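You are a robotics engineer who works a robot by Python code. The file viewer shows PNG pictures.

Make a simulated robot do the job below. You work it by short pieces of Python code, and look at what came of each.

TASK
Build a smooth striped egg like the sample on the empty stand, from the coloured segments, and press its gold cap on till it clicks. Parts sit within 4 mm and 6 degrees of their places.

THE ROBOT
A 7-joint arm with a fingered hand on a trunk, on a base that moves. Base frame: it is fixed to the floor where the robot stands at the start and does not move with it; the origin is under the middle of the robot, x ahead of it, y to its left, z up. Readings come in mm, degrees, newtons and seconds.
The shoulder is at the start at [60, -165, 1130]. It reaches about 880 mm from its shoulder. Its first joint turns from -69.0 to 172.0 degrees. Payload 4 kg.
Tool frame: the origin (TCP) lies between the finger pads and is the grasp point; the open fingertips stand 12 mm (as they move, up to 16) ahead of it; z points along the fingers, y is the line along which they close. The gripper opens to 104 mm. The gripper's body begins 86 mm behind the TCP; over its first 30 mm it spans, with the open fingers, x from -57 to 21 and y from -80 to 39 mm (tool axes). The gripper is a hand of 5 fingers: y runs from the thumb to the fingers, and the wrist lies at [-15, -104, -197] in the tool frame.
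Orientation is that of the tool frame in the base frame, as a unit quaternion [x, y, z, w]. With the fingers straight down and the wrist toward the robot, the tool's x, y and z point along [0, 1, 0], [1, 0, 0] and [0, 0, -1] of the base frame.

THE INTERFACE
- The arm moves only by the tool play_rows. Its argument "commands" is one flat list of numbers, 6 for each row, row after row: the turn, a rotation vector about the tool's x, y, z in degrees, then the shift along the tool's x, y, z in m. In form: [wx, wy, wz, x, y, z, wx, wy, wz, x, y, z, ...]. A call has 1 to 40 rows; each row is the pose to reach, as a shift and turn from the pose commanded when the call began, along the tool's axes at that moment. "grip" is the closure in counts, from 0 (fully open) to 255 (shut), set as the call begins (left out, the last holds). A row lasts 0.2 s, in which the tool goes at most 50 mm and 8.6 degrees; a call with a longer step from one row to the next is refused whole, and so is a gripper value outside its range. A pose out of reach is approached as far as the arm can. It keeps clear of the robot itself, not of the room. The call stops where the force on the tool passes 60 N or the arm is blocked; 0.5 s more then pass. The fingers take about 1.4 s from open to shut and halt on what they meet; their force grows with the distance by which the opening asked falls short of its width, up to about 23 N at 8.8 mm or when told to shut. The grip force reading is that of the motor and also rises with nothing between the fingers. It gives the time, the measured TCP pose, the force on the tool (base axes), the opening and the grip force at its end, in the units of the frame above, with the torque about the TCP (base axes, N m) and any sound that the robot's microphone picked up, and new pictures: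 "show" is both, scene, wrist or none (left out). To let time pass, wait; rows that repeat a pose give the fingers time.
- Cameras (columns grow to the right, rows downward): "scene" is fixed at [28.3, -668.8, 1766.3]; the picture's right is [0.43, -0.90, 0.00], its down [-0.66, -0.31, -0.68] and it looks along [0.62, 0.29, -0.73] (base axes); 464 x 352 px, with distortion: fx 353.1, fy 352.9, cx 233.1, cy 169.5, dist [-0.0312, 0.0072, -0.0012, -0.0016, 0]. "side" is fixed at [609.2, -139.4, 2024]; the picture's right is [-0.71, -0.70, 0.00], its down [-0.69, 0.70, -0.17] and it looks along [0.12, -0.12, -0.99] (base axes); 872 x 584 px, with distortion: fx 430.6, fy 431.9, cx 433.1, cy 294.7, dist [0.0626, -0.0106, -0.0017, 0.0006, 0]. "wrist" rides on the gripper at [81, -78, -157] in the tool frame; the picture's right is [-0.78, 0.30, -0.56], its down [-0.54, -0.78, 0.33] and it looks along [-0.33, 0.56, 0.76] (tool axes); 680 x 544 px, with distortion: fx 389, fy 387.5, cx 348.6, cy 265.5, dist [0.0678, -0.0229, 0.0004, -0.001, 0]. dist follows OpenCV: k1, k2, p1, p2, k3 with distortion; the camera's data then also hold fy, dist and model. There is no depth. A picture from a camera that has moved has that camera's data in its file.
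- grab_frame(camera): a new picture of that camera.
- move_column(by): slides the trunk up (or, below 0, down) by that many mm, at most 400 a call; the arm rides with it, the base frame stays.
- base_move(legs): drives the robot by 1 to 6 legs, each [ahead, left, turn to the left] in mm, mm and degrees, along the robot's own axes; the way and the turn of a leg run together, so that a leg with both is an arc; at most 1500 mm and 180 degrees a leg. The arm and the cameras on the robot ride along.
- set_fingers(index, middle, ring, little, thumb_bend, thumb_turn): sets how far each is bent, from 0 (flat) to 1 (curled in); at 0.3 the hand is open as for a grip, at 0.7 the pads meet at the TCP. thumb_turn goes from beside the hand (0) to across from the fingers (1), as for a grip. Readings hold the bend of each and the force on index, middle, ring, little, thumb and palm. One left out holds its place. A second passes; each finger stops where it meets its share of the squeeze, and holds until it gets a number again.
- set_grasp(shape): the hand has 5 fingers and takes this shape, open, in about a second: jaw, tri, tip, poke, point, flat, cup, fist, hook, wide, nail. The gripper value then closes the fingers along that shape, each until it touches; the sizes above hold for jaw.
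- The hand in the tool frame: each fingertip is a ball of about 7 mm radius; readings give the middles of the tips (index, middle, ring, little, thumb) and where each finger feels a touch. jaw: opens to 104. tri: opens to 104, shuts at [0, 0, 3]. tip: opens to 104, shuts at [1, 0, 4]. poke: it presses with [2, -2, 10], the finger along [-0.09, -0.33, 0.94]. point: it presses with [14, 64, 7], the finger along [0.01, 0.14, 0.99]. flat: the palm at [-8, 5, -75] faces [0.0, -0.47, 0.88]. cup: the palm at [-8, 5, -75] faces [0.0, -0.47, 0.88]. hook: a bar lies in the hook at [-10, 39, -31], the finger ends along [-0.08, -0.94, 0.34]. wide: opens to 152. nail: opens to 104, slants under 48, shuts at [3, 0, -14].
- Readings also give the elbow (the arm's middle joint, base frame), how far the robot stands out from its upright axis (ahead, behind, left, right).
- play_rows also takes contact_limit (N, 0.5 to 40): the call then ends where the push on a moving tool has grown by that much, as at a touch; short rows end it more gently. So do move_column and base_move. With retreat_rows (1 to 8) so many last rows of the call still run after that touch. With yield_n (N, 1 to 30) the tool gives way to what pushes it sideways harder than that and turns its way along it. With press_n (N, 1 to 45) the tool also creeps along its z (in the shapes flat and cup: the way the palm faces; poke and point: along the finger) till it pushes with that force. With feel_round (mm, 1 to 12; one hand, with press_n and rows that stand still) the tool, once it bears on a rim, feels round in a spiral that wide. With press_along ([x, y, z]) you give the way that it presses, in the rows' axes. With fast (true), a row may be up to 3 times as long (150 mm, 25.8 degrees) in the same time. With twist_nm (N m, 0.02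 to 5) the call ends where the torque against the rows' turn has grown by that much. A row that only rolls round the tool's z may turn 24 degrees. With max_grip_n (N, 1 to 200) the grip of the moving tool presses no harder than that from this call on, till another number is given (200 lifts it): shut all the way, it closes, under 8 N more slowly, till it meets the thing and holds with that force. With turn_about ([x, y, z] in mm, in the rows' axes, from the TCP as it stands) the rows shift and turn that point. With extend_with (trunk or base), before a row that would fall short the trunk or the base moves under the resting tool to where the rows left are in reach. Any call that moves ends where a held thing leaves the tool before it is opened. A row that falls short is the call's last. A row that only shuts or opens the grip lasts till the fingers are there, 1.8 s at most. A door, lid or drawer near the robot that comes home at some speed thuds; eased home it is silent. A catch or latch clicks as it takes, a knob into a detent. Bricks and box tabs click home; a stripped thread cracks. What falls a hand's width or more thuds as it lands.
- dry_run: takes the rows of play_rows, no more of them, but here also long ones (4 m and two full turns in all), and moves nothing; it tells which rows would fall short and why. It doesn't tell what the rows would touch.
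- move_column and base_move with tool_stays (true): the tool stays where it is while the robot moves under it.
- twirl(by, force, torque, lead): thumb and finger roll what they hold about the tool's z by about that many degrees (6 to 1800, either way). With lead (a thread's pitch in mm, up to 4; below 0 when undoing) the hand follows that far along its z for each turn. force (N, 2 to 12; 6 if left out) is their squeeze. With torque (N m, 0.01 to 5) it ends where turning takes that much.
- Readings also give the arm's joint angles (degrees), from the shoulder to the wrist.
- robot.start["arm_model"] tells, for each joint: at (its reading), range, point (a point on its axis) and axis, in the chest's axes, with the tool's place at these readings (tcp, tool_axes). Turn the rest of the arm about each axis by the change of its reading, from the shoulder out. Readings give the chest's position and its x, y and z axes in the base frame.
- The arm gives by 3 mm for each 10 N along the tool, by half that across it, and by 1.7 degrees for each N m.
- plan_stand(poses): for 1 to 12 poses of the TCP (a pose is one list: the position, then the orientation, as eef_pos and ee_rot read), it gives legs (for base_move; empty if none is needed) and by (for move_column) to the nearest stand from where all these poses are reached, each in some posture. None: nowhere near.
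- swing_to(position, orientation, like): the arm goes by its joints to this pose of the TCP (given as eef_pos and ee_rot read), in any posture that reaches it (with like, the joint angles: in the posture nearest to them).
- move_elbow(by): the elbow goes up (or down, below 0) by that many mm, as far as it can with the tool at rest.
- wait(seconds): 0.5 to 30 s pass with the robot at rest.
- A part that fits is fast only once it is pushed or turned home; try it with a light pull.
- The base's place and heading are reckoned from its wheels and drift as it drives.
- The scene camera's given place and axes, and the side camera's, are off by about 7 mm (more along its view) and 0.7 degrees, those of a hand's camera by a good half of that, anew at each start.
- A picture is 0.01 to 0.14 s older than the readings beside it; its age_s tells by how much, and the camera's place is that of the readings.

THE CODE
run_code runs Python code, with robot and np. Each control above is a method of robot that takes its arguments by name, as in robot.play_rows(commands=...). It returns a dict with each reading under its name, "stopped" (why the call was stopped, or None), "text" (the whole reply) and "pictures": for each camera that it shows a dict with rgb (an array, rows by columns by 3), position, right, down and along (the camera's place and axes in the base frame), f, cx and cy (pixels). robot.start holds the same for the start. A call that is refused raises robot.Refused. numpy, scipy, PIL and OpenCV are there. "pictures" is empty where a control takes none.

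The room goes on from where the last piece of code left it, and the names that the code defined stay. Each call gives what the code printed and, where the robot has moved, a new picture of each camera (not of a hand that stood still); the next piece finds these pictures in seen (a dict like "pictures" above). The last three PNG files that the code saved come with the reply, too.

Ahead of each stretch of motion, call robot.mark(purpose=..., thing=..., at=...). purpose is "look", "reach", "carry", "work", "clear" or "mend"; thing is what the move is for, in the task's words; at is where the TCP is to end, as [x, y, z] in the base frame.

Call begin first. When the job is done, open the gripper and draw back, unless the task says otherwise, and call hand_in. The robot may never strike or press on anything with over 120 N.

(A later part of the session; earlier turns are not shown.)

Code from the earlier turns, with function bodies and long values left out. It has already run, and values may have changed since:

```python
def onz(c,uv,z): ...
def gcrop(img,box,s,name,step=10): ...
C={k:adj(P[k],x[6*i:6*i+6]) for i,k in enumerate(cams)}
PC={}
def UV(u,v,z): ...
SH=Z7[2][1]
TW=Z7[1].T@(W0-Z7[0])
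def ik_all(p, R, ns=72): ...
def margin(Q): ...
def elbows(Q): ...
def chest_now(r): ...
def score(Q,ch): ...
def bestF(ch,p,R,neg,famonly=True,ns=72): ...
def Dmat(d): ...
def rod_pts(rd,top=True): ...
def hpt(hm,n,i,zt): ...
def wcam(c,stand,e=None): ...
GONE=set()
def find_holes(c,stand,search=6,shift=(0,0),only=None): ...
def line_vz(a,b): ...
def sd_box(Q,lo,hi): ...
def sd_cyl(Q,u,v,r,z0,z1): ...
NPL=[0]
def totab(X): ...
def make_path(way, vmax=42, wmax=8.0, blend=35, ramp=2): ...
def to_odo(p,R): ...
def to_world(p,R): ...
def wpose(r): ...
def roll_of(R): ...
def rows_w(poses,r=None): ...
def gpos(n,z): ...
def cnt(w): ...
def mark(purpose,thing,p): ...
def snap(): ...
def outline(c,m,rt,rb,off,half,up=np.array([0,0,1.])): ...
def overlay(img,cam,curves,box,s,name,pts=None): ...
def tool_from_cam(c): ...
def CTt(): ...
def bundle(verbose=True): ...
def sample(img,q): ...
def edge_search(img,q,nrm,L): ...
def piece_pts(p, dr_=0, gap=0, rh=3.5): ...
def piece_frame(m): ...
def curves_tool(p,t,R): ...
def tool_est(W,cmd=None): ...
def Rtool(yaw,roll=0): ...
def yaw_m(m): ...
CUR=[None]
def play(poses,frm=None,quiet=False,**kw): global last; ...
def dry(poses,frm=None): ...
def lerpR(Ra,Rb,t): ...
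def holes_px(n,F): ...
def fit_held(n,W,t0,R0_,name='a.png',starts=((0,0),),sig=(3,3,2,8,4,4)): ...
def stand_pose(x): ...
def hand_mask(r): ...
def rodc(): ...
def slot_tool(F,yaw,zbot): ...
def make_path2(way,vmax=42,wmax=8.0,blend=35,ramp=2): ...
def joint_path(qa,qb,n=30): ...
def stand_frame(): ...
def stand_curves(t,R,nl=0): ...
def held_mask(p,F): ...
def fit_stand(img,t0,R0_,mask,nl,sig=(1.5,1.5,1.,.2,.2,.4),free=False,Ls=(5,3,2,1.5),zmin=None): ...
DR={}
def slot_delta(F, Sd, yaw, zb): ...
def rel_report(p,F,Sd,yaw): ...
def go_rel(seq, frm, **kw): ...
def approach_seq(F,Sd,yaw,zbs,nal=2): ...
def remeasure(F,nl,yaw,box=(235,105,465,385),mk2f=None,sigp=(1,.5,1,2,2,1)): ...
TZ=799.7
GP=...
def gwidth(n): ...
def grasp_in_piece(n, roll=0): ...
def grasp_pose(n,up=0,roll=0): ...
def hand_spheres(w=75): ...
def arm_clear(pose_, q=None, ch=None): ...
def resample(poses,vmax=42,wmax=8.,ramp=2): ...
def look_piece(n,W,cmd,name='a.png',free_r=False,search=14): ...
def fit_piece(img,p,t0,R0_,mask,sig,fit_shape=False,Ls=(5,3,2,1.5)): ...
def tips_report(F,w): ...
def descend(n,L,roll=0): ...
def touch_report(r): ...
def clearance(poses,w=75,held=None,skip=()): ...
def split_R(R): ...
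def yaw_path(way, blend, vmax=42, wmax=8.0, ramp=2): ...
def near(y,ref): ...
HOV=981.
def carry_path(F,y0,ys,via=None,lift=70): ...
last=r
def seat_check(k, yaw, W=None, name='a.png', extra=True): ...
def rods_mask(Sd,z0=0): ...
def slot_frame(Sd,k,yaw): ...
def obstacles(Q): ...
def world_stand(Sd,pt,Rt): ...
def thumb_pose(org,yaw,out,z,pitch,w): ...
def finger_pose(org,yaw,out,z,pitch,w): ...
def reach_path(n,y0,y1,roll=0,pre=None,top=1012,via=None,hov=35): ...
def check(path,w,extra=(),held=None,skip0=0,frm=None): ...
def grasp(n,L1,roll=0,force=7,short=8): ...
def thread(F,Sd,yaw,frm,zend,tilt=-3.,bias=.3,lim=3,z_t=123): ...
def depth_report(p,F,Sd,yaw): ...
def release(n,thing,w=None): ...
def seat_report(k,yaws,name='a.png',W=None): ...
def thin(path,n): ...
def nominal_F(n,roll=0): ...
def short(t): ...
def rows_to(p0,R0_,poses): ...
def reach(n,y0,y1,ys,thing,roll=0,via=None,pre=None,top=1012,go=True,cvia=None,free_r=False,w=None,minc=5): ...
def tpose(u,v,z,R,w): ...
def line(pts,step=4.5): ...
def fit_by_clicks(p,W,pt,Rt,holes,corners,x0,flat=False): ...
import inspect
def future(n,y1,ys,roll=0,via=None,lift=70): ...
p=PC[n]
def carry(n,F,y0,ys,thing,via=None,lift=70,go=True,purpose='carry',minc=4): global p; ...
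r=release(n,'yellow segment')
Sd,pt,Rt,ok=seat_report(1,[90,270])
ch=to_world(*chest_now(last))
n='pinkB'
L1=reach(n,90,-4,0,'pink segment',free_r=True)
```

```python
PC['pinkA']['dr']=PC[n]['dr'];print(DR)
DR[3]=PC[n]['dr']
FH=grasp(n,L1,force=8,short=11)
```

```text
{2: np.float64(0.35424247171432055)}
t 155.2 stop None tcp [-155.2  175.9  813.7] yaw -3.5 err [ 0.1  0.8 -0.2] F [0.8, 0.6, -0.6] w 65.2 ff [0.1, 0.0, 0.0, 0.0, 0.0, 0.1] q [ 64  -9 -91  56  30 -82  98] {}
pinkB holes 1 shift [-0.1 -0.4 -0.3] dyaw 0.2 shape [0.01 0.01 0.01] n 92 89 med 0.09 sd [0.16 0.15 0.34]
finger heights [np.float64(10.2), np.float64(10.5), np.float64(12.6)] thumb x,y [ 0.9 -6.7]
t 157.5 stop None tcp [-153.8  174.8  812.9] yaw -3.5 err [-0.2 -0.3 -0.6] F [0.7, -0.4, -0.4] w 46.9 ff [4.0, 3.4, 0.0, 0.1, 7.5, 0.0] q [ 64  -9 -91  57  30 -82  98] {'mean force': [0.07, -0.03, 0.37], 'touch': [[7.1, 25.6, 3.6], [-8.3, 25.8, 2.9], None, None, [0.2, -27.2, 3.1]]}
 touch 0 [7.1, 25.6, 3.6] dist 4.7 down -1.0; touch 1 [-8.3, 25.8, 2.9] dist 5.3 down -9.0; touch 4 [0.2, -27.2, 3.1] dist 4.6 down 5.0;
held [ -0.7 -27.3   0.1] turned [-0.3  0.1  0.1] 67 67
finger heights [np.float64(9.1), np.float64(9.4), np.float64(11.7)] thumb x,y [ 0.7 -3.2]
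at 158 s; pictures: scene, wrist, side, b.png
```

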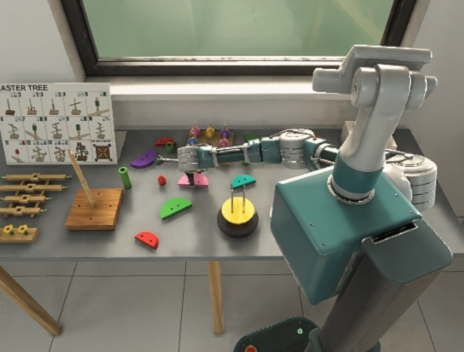

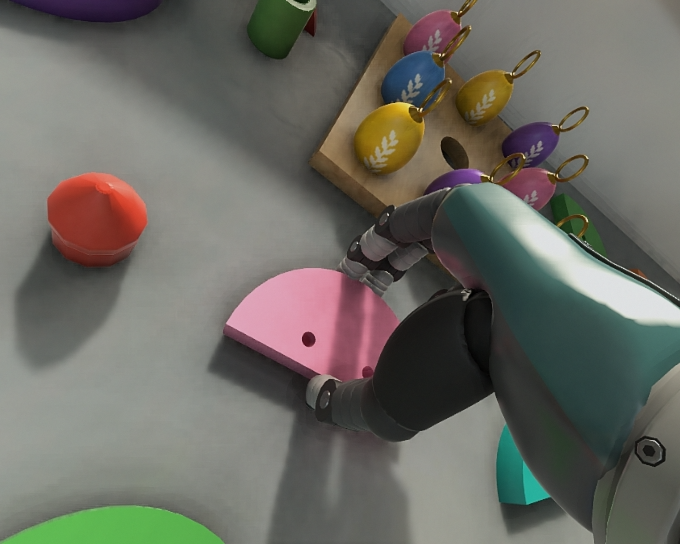

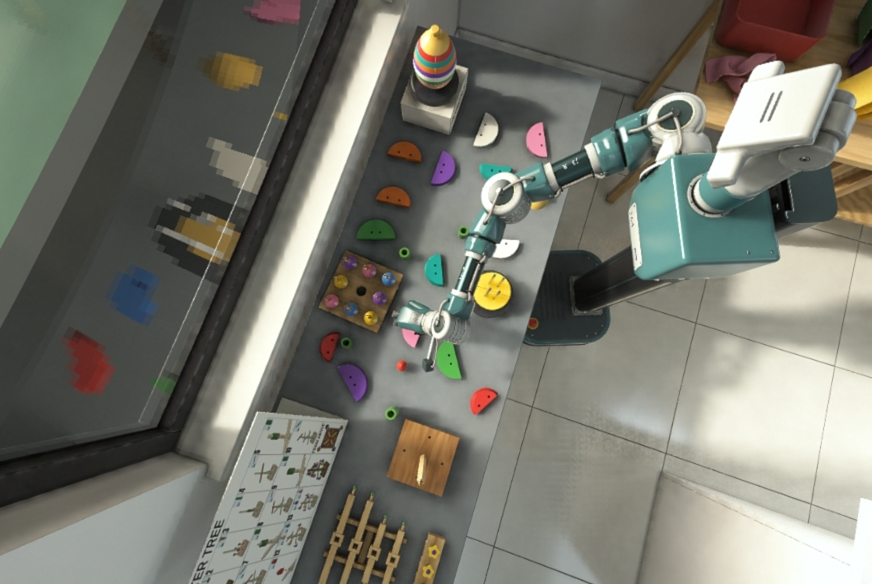

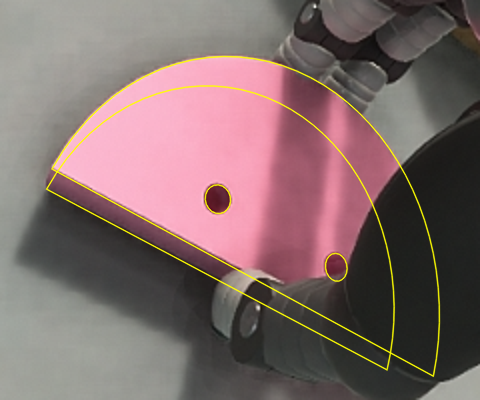

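```python
def place(out,ys,zend,tilt=-3,bias=0.2):
    W,pt,Rt,F,Sd=out
    tp,Rp=slot_frame(Sd,0,ys);e=[(Rp.T@(F['t']+F['R']@[s*p['half'],p['off'],14]-tp)-[s*p['half'],p['off'],0])[:2] for s in(-1,1)]
    if np.abs(e).max()>5 or F['nin']<35 or Sd['nin']<50: print('check first');return None
    r=thread(F,Sd,ys,(pt,Rt),zend,tilt=tilt,bias=bias)
    if r is None: return None
    o=remeasure(F,p['k'],ys,box=(170,240,440,540));depth_report(p,o[3],o[4],ys);return o
out=carry(n,FH,-4,0,'pink segment')
if out: o2=place(out,0,104)
```

```text
11 {'rods': (8, 'row', 8, 'sph', 34)} every row is in reach
t 161.2 stop None tcp [ -4.3  22.9 993.9] yaw -0.3 err [-2.7  1.4 -0.6] F [-0.7, -0.9, -0.3] w 46.8 ff [3.9, 3.3, 0.1, 0.0, 7.4, 0.0] q [  95   10 -100  122   62 -104  131] {'touch': [[7.7, 25.5, 3.0], [-8.0, 24.2, 3.2], None, None, [0.1, -26.5, 3.5]]}
 touch 0 [7.7, 25.5, 3.0] dist 4.8 down -8.0; touch 1 [-8.0, 24.2, 3.2] dist 6.9 down -4.0; touch 4 [0.1, -26.5, 3.5] dist 5.4 down 8.0;
held [ -0.3 -27.4  -0.1] [-1.3  1.  -0.2] 70 70
stand [ 0.34 -1.23  0.21 -0.46 -0.09 -0.22  0.02 -0.  ] (60, 196) 248 [0.25 0.14 0.58 0.09 0.14 0.1 ]
holes from tips (along, out, down) [array([ 2.51,  0.07, -8.17]), array([ 2.51, -0.11, -8.81])] tilt [-0.7  1.  -0.3]
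t 164.8 stop None tcp [ -0.2  23.6 954.4] yaw -0.5 err [ 0.7 -0.6  0.2] F [-0.2, 1.2, 0.7] w 46.2 ff [4.5, 4.4, 0.0, 0.0, 7.5, 0.0] q [  92    8 -106  121   57 -103  134] {'touch': [[9.2, 26.2, 2.8], [-8.7, 25.5, 3.1], None, None, [-0.4, -25.6, 2.2]]}
 touch 0 [9.2, 26.2, 2.8] dist 4.2 down -23.0; touch 1 [-8.7, 25.5, 3.1] dist 5.6 down -4.0; touch 4 [-0.4, -25.6, 2.2] dist 5.4 down -6.0;
held [  0.4 -26.6  -0.3] [-1.1 -1.6  0. ] 65 63
stand [ 0.23  0.27 -0.89 -0.04  0.13  0.02 -0.01 -0.03] (54, 118) 162 [0.31 0.18 0.56 0.1  0.15 0.14]
holes from tips (along, out, down) [array([-0.51, -0.24, 29.62]), array([-0.55,  0.06, 31.38])] tilt [-2.2 -2.8  0.4]
hole offsets top [array([ 0.2, -0.8]), array([ 0.1, -0.5])] bottom [array([-0.5, -0.2]), array([-0.5,  0.1])]
at 165 s; pictures: scene, wrist, side, a.png
```

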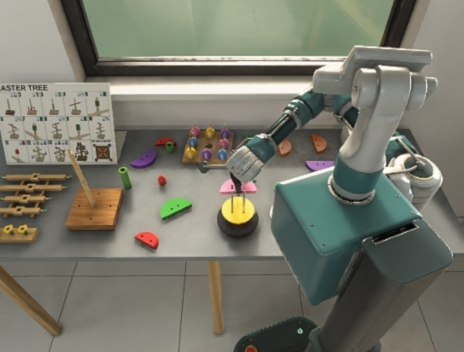

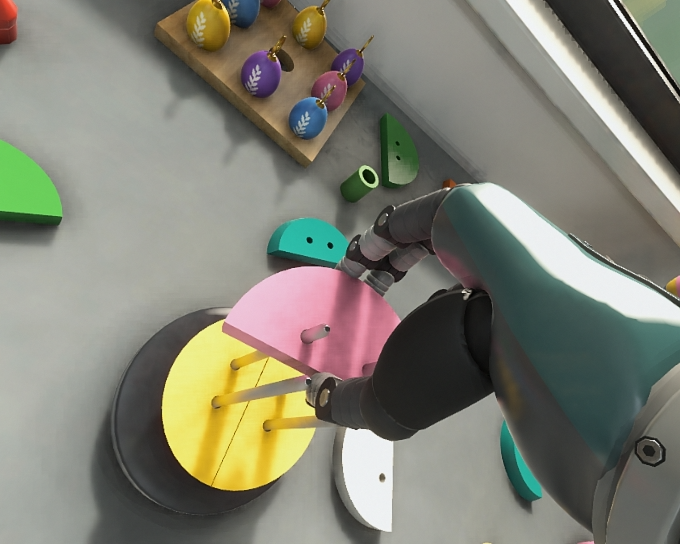

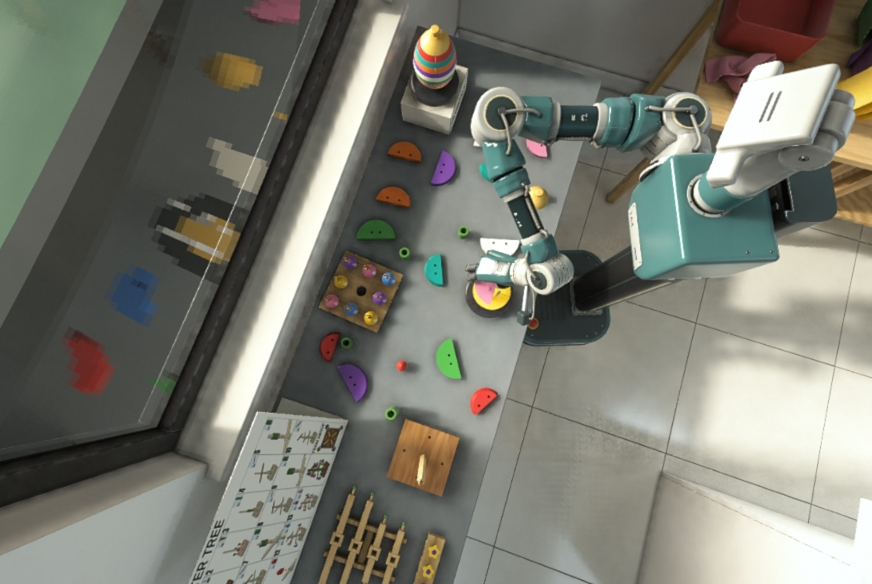

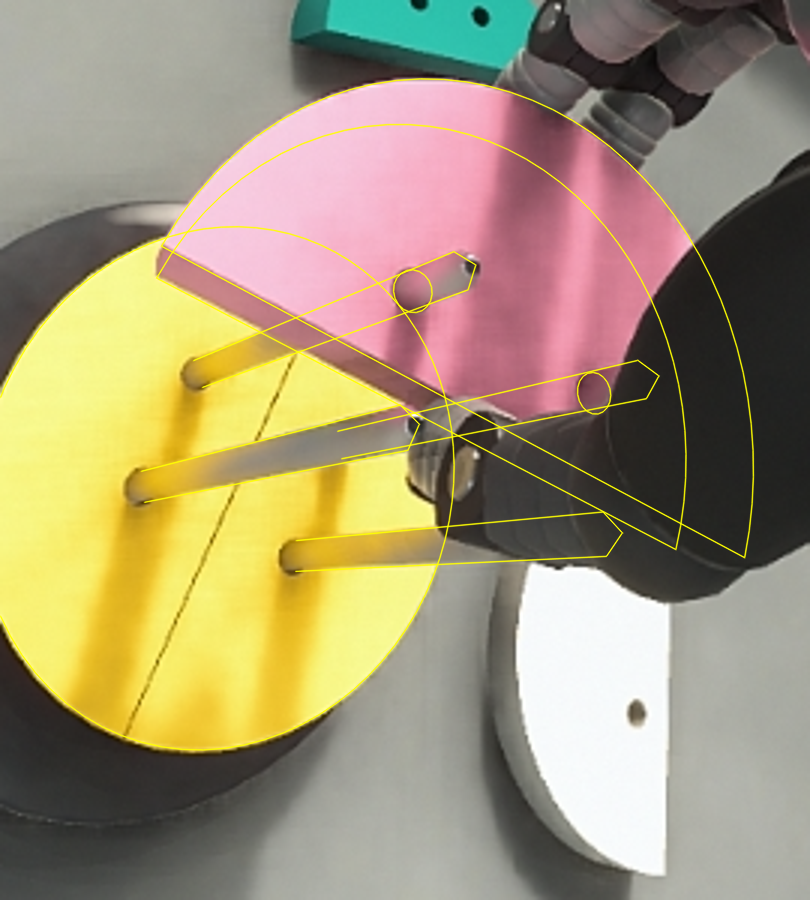

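```python
r=release(n,'pink segment',w=gwidth(n)+12);print(r.get('sound'))
Sd,pt,Rt,ok=seat_report(2,[0]);print(ok,NPL)
ch=to_world(*chest_now(last))
for up in(0,35,70,120):
    pg,Rg=grasp_pose('pinkA',up);print(up,np.linalg.norm(pg+Rg@TW-ch[0]-ch[1]@SH).round(),bestF(ch,pg,Rg,True),bestF(ch,pg,Rg,True,False))
for dz in (60,120,180):
    c2=(ch[0]+[0,0,dz],ch[1]);pg,Rg=grasp_pose('pinkA',35);print('dz',dz,bestF(c2,pg,Rg,True),bestF(c2,pg,Rg,True,False),bestF(c2,*slot_tool(nominal_F('pinkA'),180,945),True))
```

```text
t 166.5 stop None tcp [  0.1  23.1 954.2] yaw -0.7 err [ 0.4 -1.1 -0. ] F [0.4, -0.2, 0.3] w 66.5 ff [0.0, 0.0, 0.1, 0.0, 0.1, 0.0] q [  92    8 -106  121   57 -103  134] {'mean force': [0.27, 0.3, 0.16]}
None
slot 0 inliers seated/caught [86, 17] top middle [-0.2 -0.2  0.3] tilt [ 0.1  0.1 -0.8]
True [5]
0 327.0 (array([ 153, -178, -120,  128,   52,  -87,  -48]), -50) (array([150,  67, 122, 128, -61, -42, 153]), 16)
35 306.0 (array([ 157, -180, -116,  132,   52,  -95,  -46]), -50) (array([156,  60, 117, 132, -64, -41, 157]), 12)
70 286.0 (array([ 169, -179, -108,  136,   48, -111,  -49]), -50) (array([  88,   17,  123,  136,  -53, -104, -163]), 8)
120 265.0 None (array([  91,   14,  113,  140,  -60, -109, -160]), 4)
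dz 60 (array([ 152, -178, -123,  124,   51,  -82,  -50]), -50) (array([-42,   9,  48, 124,  57, -67, -39]), 20) (array([  82,   16, -102,   97,  117,  -72,  -88]), 39)
dz 120 (array([ 149, -179, -129,  115,   51,  -71,  -54]), -50) (array([-37,   4,  45, 115,  54, -64, -48]), 27) (array([ 71,  16, -99,  92, 108, -74, -90]), 39)
dz 180 (array([-48,  78, -26, 104, -56, -23, 128]), 17) (array([-37,   6,  40, 104,  56, -54, -53]), 29) (array([ 62,  14, -96,  85, 100, -76, -94]), 37)
at 166 s; pictures: scene, wrist, side, a.png
```

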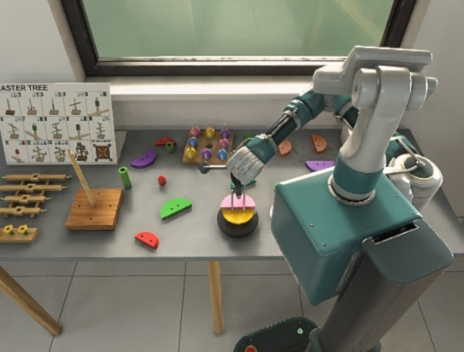

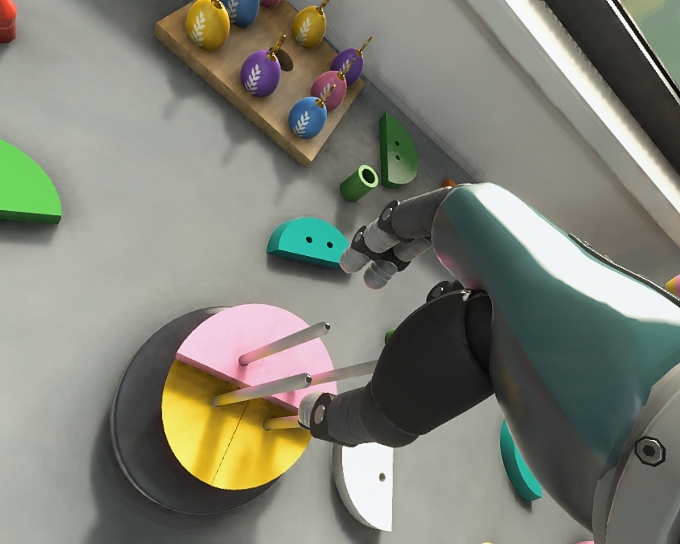

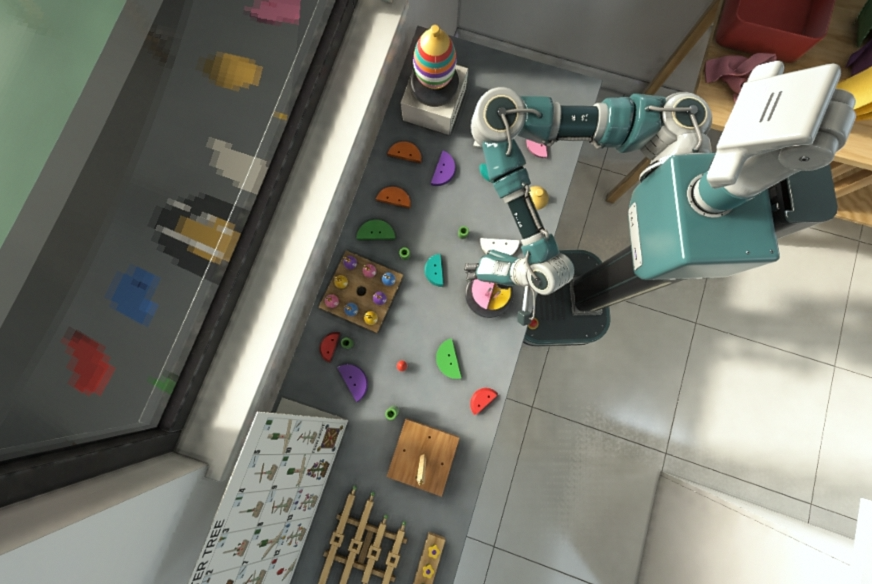

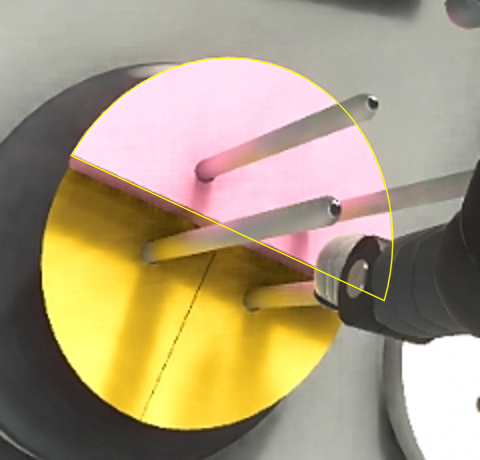

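```python
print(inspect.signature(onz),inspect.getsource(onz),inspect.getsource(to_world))
for px,z in [((640,97),0),((560,70),0),((600,82),TZ),((462,35),TZ),((703,95),0),((703,95),800),((703,95),1100),((735,2),800),((720,40),900),((610,200),0)]:
    print(px,z,totab(onz(C['side'],px,z)).round())
S=robot.grab_frame(camera='side')['pictures']['side'];gcrop(S['rgb'],(540,0,872,260),3,'a.png',20)
ch=to_world(*chest_now(last))
pg,Rg=grasp_pose('pinkA',35);Q=ik_all(ch[1].T@(pg-ch[0]),ch[1].T@Rg,36);Q=Q[margin(Q)>0];E=totab(elbows(Q)@ch[1].T+ch[0])
for q,e in zip(Q,E): print(q.round().astype(int),e.round())
```

```text
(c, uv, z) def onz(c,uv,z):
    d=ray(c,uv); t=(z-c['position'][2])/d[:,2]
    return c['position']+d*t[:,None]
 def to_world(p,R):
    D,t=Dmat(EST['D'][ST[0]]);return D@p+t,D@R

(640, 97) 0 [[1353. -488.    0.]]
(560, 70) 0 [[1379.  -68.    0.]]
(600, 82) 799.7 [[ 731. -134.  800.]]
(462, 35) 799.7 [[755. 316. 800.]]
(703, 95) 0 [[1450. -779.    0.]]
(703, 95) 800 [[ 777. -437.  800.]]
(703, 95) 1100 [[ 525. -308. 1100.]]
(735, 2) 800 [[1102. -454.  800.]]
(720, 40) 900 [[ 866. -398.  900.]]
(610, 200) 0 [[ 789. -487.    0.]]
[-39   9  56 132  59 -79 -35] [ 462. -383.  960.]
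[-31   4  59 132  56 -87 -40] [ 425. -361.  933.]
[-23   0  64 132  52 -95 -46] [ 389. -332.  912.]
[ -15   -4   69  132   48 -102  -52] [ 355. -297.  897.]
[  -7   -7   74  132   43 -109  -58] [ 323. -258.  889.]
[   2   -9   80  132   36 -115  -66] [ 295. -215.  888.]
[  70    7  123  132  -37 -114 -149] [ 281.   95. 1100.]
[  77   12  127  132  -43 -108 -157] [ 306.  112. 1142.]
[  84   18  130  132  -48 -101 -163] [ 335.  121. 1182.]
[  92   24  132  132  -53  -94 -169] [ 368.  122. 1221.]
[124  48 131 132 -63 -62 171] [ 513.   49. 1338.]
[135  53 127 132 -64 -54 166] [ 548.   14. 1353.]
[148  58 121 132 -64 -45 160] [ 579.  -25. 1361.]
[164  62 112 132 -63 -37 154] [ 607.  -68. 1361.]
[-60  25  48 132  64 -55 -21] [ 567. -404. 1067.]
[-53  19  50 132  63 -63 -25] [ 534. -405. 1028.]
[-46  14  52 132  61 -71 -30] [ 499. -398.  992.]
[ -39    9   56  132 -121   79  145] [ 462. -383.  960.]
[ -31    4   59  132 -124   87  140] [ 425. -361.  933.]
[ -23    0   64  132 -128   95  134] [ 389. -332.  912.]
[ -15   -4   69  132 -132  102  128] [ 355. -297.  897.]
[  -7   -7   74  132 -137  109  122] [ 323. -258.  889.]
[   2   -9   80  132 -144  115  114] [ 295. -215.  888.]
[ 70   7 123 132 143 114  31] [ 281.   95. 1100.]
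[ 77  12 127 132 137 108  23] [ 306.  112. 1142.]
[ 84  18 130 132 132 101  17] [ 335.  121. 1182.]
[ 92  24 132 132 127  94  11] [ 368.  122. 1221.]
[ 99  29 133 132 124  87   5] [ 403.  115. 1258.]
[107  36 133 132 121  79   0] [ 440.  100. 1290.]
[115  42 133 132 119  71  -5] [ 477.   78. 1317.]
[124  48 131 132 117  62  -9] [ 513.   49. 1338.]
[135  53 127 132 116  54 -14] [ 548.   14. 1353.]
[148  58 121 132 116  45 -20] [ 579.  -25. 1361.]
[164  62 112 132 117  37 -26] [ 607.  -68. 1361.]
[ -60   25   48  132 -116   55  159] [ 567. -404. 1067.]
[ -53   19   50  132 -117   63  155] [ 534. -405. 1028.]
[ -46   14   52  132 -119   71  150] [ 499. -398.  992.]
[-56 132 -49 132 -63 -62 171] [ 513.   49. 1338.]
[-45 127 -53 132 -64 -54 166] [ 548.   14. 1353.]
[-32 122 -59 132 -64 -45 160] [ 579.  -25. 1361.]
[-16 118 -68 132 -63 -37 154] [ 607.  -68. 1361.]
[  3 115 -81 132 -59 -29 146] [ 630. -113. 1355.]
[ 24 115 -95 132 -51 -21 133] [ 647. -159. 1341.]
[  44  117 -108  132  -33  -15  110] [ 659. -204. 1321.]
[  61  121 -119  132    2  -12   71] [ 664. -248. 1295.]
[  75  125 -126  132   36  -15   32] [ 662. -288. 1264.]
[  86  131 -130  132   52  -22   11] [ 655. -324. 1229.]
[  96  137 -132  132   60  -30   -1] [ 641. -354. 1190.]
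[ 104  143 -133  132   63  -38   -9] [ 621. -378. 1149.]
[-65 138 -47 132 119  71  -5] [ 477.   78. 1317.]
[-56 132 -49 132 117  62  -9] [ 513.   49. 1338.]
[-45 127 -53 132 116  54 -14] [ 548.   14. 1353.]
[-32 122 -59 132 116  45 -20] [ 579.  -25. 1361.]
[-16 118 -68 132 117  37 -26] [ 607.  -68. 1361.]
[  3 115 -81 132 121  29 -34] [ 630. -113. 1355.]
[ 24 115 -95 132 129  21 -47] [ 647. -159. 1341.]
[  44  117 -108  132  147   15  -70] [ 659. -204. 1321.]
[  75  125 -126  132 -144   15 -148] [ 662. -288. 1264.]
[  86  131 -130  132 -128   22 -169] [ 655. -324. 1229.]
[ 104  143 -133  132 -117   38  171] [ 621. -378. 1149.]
at 166 s; pictures: a.png
```

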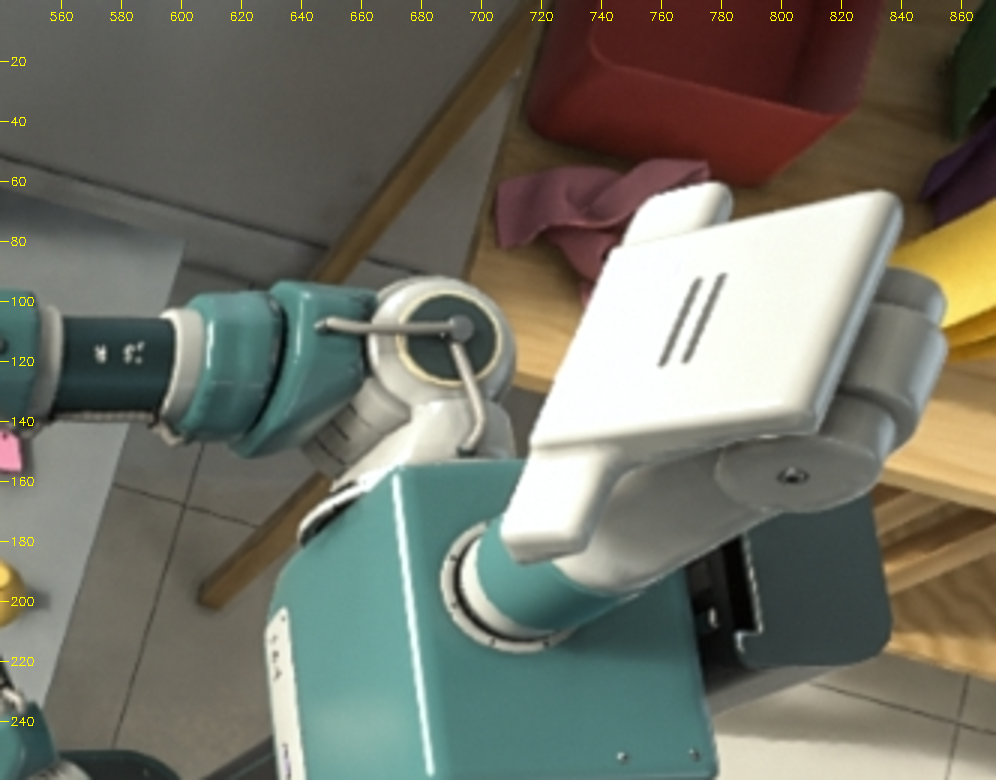

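```python
n='pinkA'
def reach_way(n,y0,y1,mids,roll=0,hov=35,up=1005,last_up=20,blend=60):
    p0,R_=CUR[0] or wpose(last);pg,Rg=grasp_pose(n,hov,roll);a,ta=split_R(R_);b,tb=split_R(Rg);a=near(a,y0);b=near(b,y1)
    way=[(p0,a,ta),(np.r_[p0[:2],up],a,ta)]+[(UV(*m[:3]),m[3],ta+(tb-ta)*(i+1)/(len(mids)+1)) for i,m in enumerate(mids)]+[(pg+[0,0,last_up],b,tb),(pg,b,tb)]
    return yaw_path(way,[16]+[blend]*len(mids)+[15])
def carry_way(F,y0,ys,mids,lift=40,frm=None,blend=60):
    p0,R_=frm or CUR[0] or wpose(last);ps,Rs=slot_tool(F,ys,HOV);a,ta=split_R(R_);b,tb=split_R(Rs);a=near(a,y0);b=near(b,ys);top=ps[2]+28
    way=[(p0,a,ta),(p0+[0,0,lift],a,ta)]+[(UV(m[0],m[1],m[2] or top),m[3],ta+(tb-ta)*(i+1)/(len(mids)+1)) for i,m in enumerate(mids)]+[(np.r_[ps[:2],top],b,tb),(ps,b,tb)]
    return yaw_path(way,[25]+[blend]*len(mids)+[14])
Sh=ch[0]+ch[1]@SH
def wd(path): return [int(np.linalg.norm(p+R@TW-Sh)) for p,R in path]
for mids in ([(90,110,1005,10),(300,170,900,20),(460,90,870,24)],[(90,110,1005,10),(300,160,900,40),(450,80,870,40)],[(100,90,1005,30),(300,110,900,70),(430,50,870,50)],[(90,130,1005,0),(330,200,900,0),(500,110,870,0)]):
    pa=reach_way(n,0,24,mids);print(len(pa),min(wd(pa)),clearance(pa[2:],66,skip=('table',)));print(dry(pa+[grasp_pose(n)])[:420])
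```

```text
19 286 {'rods': (20, 'row', 0, 'sph', 2)}
every row is in reach
18 283 {'rods': (21, 'row', 0, 'sph', 2)}
every row is in reach
19 265 {'rods': (22, 'row', 0, 'sph', 2)}
every row is in reach
21 297 {'rods': (19, 'row', 0, 'sph', 2)}
every row is in reach
at 166 s; pictures: scene, wrist, side
```

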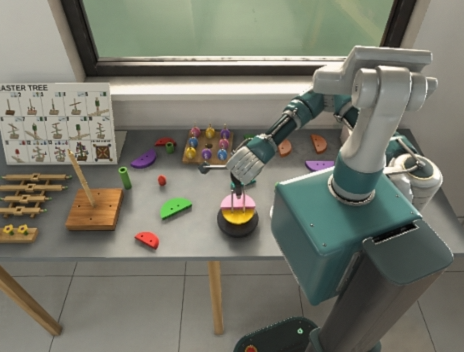

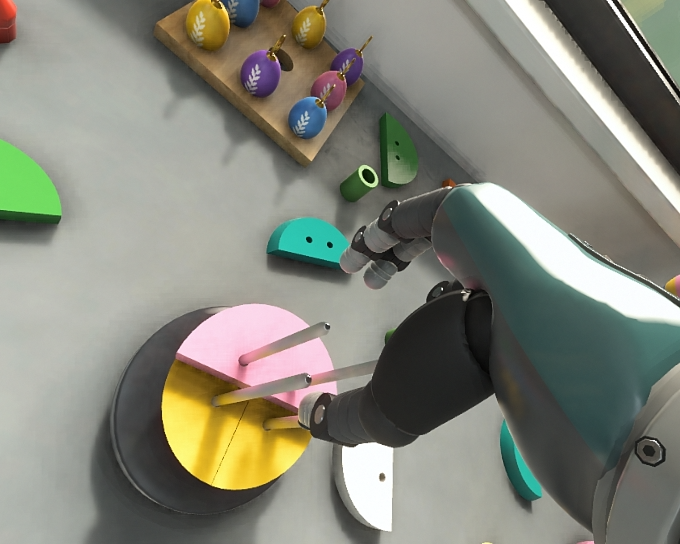

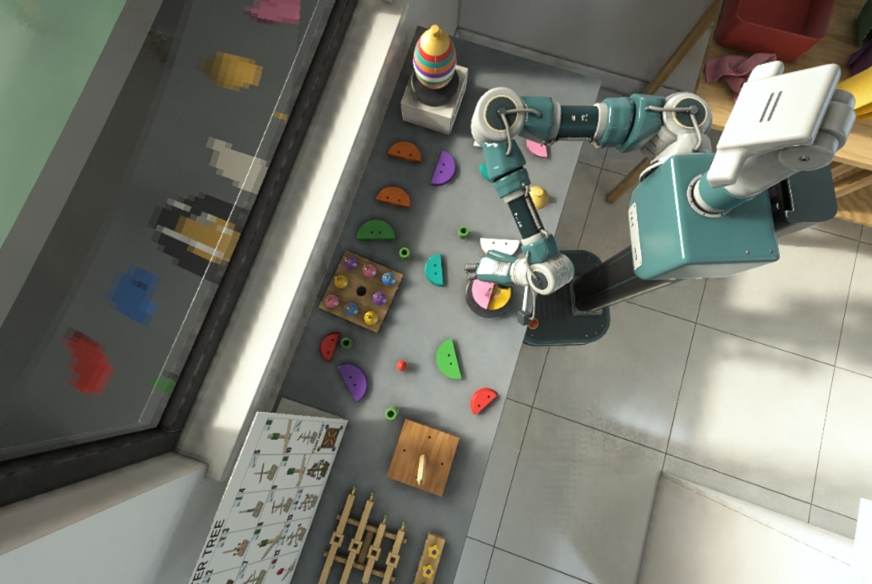

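```python
mids=[(90,110,1005,10),(300,170,900,20),(460,90,870,24)]
pa=reach_way(n,0,24,mids);F0=nominal_F(n)
for cm in ([(440,80,880,45),(290,110,930,100),(120,30,0,160)],[(430,70,880,50),(270,80,940,110),(110,0,0,165)],[(440,90,880,35),(290,150,930,70),(110,70,0,140)]):
    pc=carry_way(F0,24,180,cm,frm=grasp_pose(n));full=thin(pa,18)+[grasp_pose(n)]+thin(pc,19)+[slot_tool(F0,180,945)]
    print(len(pc),min(wd(pc)),clearance(pc[2:],53,(PC[n],F0),('table',)));print(dry(full)[:420])
print(robot.dry_run(commands=rows_to(*CUR[0],pa))['text'][:1500])
```

```text
24 306 {'rods': (8, 'row', 21, 'sph', 34)}
every row is in reach
24 305 {'rods': (8, 'row', 21, 'sph', 34)}
every row is in reach
24 305 {'rods': (8, 'row', 21, 'sph', 34)}
every row is in reach
every row is in reach
fingertips at the last pose, as now bent (base frame): [[875.0, -789.0, 844.0], [889.0, -801.0, 843.0], [872.0, -846.0, 906.0], [880.0, -854.0, 912.0], [831.0, -858.0, 847.0]]
at 166 s; pictures: scene, wrist, side
```

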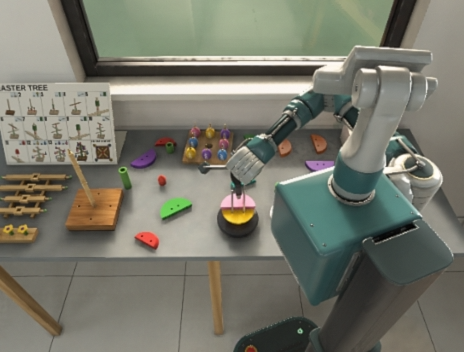

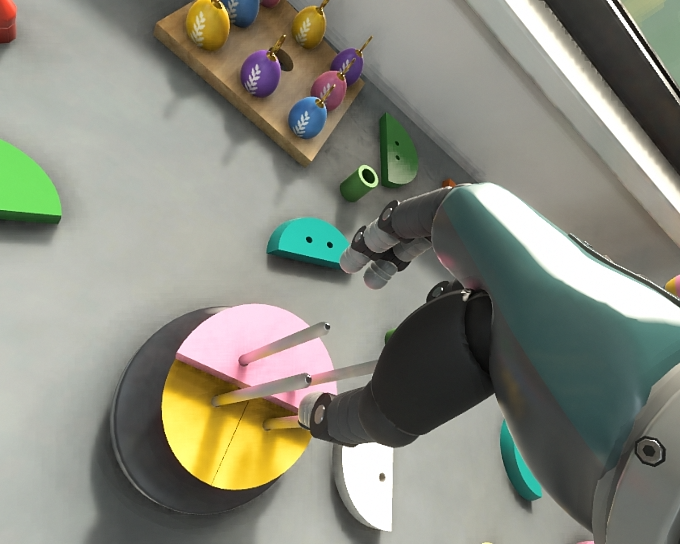

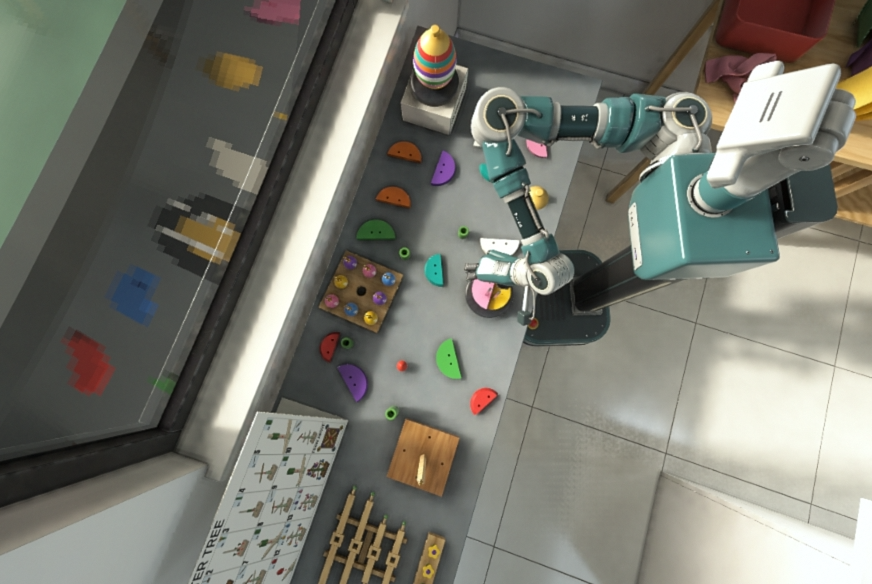

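```python
def go_reach(n,path,thing,w=None,free_r=False,roll=0):
    w=w or gwidth(n)+13
    mark('reach',thing,grasp_pose(n,0,roll)[0]);kw=dict(grip=cnt(w)) if abs(w-last['width'])>4 else {}
    r=play(path,**kw);print('elbow',totab(to_world(np.array(r['elbow']),np.eye(3))[0]).round())
    if r['stopped']: return None
    return look_piece(n,snap(),CUR[0],'c.png',free_r=free_r)
L1=go_reach(n,pa,'pink segment')
```

```text
t 171.5 stop None tcp [488.    0.9 848.5] yaw 24.2 err [ 0.5 -1.5 -0.2] F [-0.1, -0.2, -0.1] w 66.6 ff [0.0, 0.0, 0.1, 0.1, 0.1, 0.0] q [  79  126 -128  133   38  -18   28] {}
elbow [ 663. -298. 1253.]
pinkA holes 2 shift [-0.4  1.2 -0.3] dyaw 0.03 shape [-0.02  0.02 -0.03] n 110 110 med 0.08 sd [0.14 0.13 0.36]
at 171 s; pictures: scene, wrist, side, c.png
```

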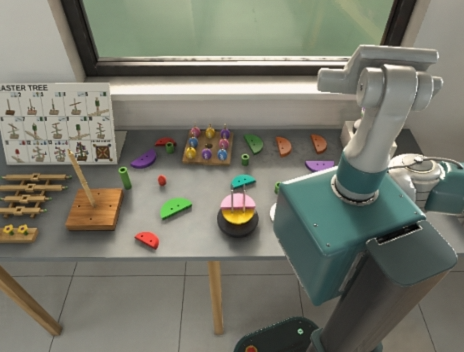

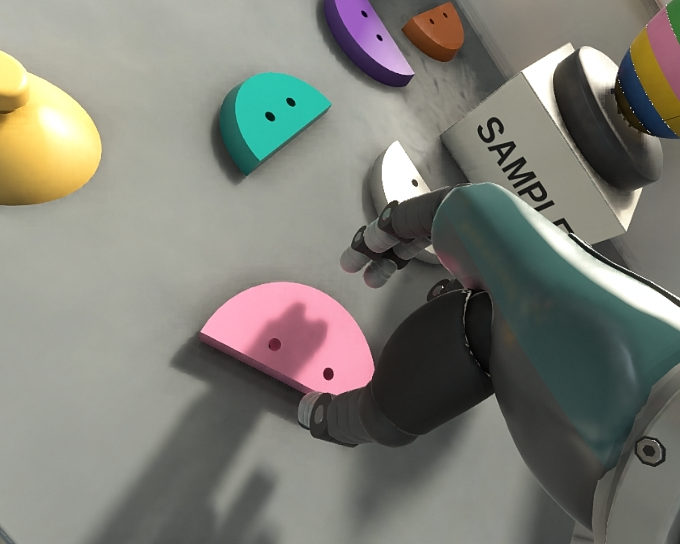

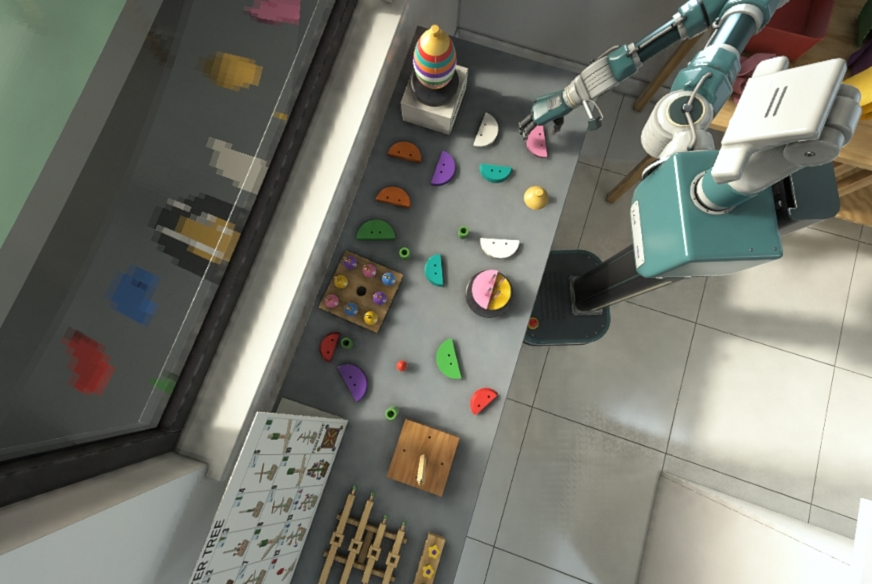

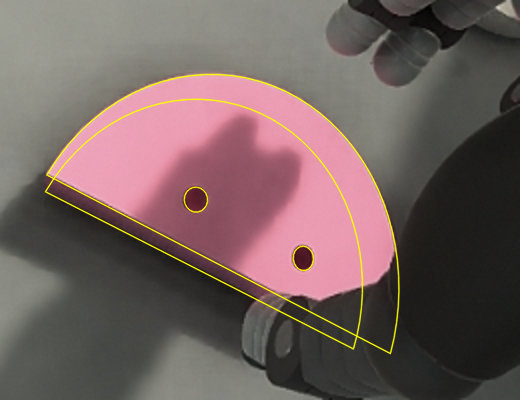

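```python
KEEP={}
Wk=snap();KEEP['pinkA_hov']=(Wk,)+tool_est(Wk,CUR[0])
FH=grasp(n,L1,force=8,short=11)
Wk=snap();KEEP['pinkA_low']=(Wk,)+tool_est(Wk,CUR[0])
for cm in ([(440,80,880,45),(290,110,930,100),(120,30,0,160)],[(430,70,880,50),(270,80,940,110),(110,0,0,165)]):
    pc=carry_way(FH,24,180,cm);print(len(pc),min(wd(pc)),clearance(pc[2:],53,(PC[n],FH),('table',)),dry(pc+[slot_tool(FH,180,945)])[:300])
```

```text
t 173.8 stop None tcp [484.    1.6 812.9] yaw 23.9 err [-0.2  1.1 -0.5] F [-0.7, -0.2, 0.2] w 66.6 ff [0.0, 0.1, 0.0, 0.0, 0.1, 0.1] q [  89  125 -139  129   32  -19   30] {}
pinkA holes 1 shift [-0.2  0.3 -0.4] dyaw 0.04 shape [-0.01  0.02 -0.02] n 91 88 med 0.08 sd [0.16 0.15 0.34]
finger heights [np.float64(9.4), np.float64(9.7), np.float64(12.2)] thumb x,y [-0.1 -7. ]
t 175.9 stop None tcp [484.    1.9 813. ] yaw 23.9 err [ 0.   1.2 -0.4] F [0.2, -0.4, 0.7] w 47.4 ff [3.5, 4.2, 0.0, 0.1, 7.8, 0.0] q [  89  125 -139  129   32  -19   30] {'mean force': [-0.03, -0.03, 0.33], 'touch': [[8.0, 26.0, 3.1], [-7.9, 26.0, 2.9], None, None, [0.1, -25.8, 3.0]]}
 touch 0 [8.0, 26.0, 3.1] dist 5.3 down -24.0; touch 1 [-7.9, 26.0, 2.9] dist 5.8 down -18.0; touch 4 [0.1, -25.8, 3.0] dist 6.3 down 1.0;
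held [  0.5 -26.6   0.2] turned [-0.   0.1  1.1] 70 70
finger heights [np.float64(9.2), np.float64(9.5), np.float64(11.8)] thumb x,y [-0.6 -4.1]
24 305 {'rods': (8, 'row', 21, 'sph', 34)} every row is in reach
24 304 {'rods': (8, 'row', 21, 'sph', 34)} every row is in reach
at 176 s; pictures: scene, wrist, side, b.png
```

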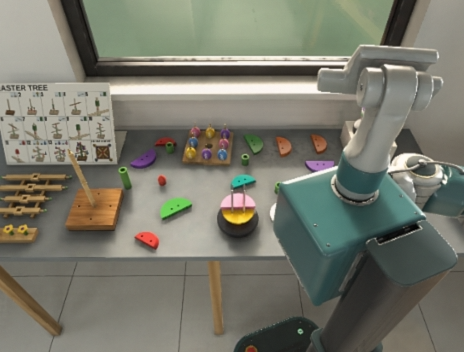

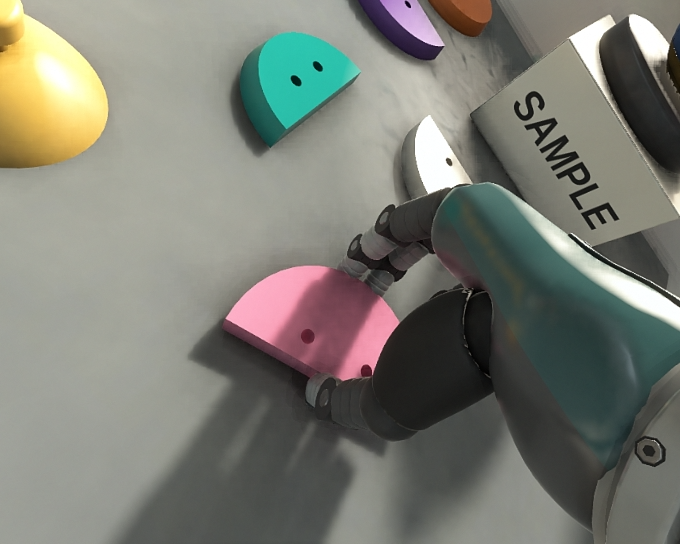

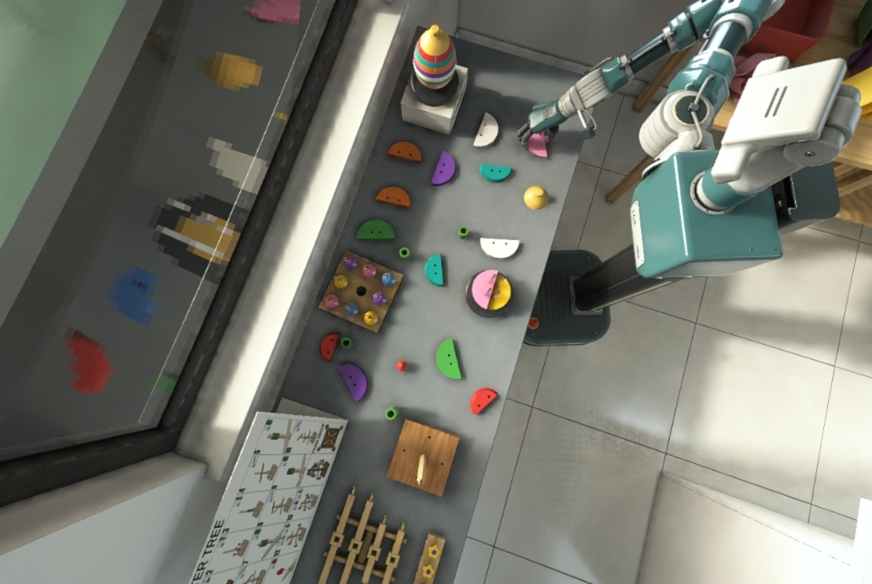

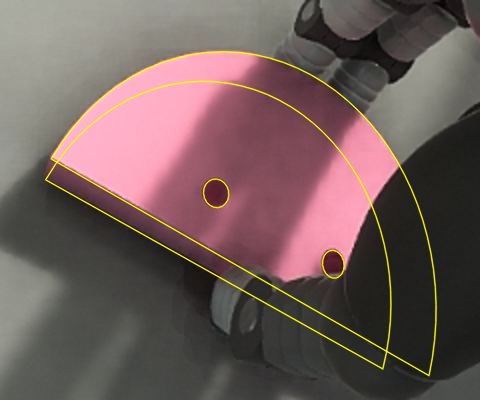

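```python
def go_carry(n,F,path,ys,thing):
    global p
    p=PC[n];mark('carry',thing,slot_tool(F,ys,945)[0]);r=play(path);touch_report(r);GONE.add(n)
    if r['stopped']: return None
    return remeasure(F,p['k'],ys,box=(170,240,440,540),sigp=(1,1,1,3,2,1.5))
out=go_carry(n,FH,pc,180,'pink segment')
if out: o2=place(out,180,104,tilt=-3,bias=0.2)
```

```text
t 181.7 stop None tcp [ -1.5 -28.6 993. ] yaw -179.5 err [ 0.5  0.3 -1.6] F [0.6, 0.0, -0.4] w 47.3 ff [3.1, 4.6, 0.0, 0.0, 7.9, 0.1] q [ 71  15 -74 100 109 -95 -75] {'touch': [[8.3, 26.1, 3.1], [-8.1, 25.7, 2.8], None, None, [-0.5, -25.3, 2.6]]}
 touch 0 [8.3, 26.1, 3.1] dist 5.0 down -15.0; touch 1 [-8.1, 25.7, 2.8] dist 6.1 down -18.0; touch 4 [-0.5, -25.3, 2.6] dist 6.4 down -3.0;
held [  0.3 -26.8   0.5] [-1.9  0.7  1.2] 71 70
stand [ 1.29 -0.02 -1.46  0.31  0.07  0.25  0.75  0.01] (36, 207) 212 [0.24 0.14 0.63 0.1  0.14 0.1 ]
holes from tips (along, out, down) [array([-1.47, -0.51, -9.16]), array([-1.48, -0.07, -9.48])] tilt [-1.1  0.5  0.7]
t 185.3 stop None tcp [ -0.9 -29.  954.4] yaw -178.9 err [-0.4  1.1  1.5] F [-0.3, -0.5, -0.5] w 47.0 ff [3.5, 4.5, 0.0, 0.0, 7.7, 0.0] q [ 67  16 -76  98 106 -93 -80] {'touch': [[7.4, 26.6, 3.3], [-6.7, 25.7, 3.5], None, None, [0.2, -26.2, 2.8]]}
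 touch 0 [7.4, 26.6, 3.3] dist 4.5 down -15.0; touch 1 [-6.7, 25.7, 3.5] dist 5.9 down -1.0; touch 4 [0.2, -26.2, 2.8] dist 4.4 down -2.0;
held [ -0.2 -26.5   0.6] [-1.9  2.3  0.4] 68 64
stand [ 1.31  0.11 -1.79  0.12 -0.    0.15  0.24  0.  ] (28, 118) 123 [0.32 0.2  0.7  0.12 0.16 0.14]
holes from tips (along, out, down) [array([-0.36,  0.94, 31.54]), array([-0.37,  0.4 , 30.65])] tilt [-2.7  1.4 -0.8]
hole offsets top [array([-0.7,  0.3]), array([-0.7, -0.3])] bottom [array([-0.4,  0.9]), array([-0.4,  0.4])]
at 185 s; pictures: scene, wrist, side, a.png
```

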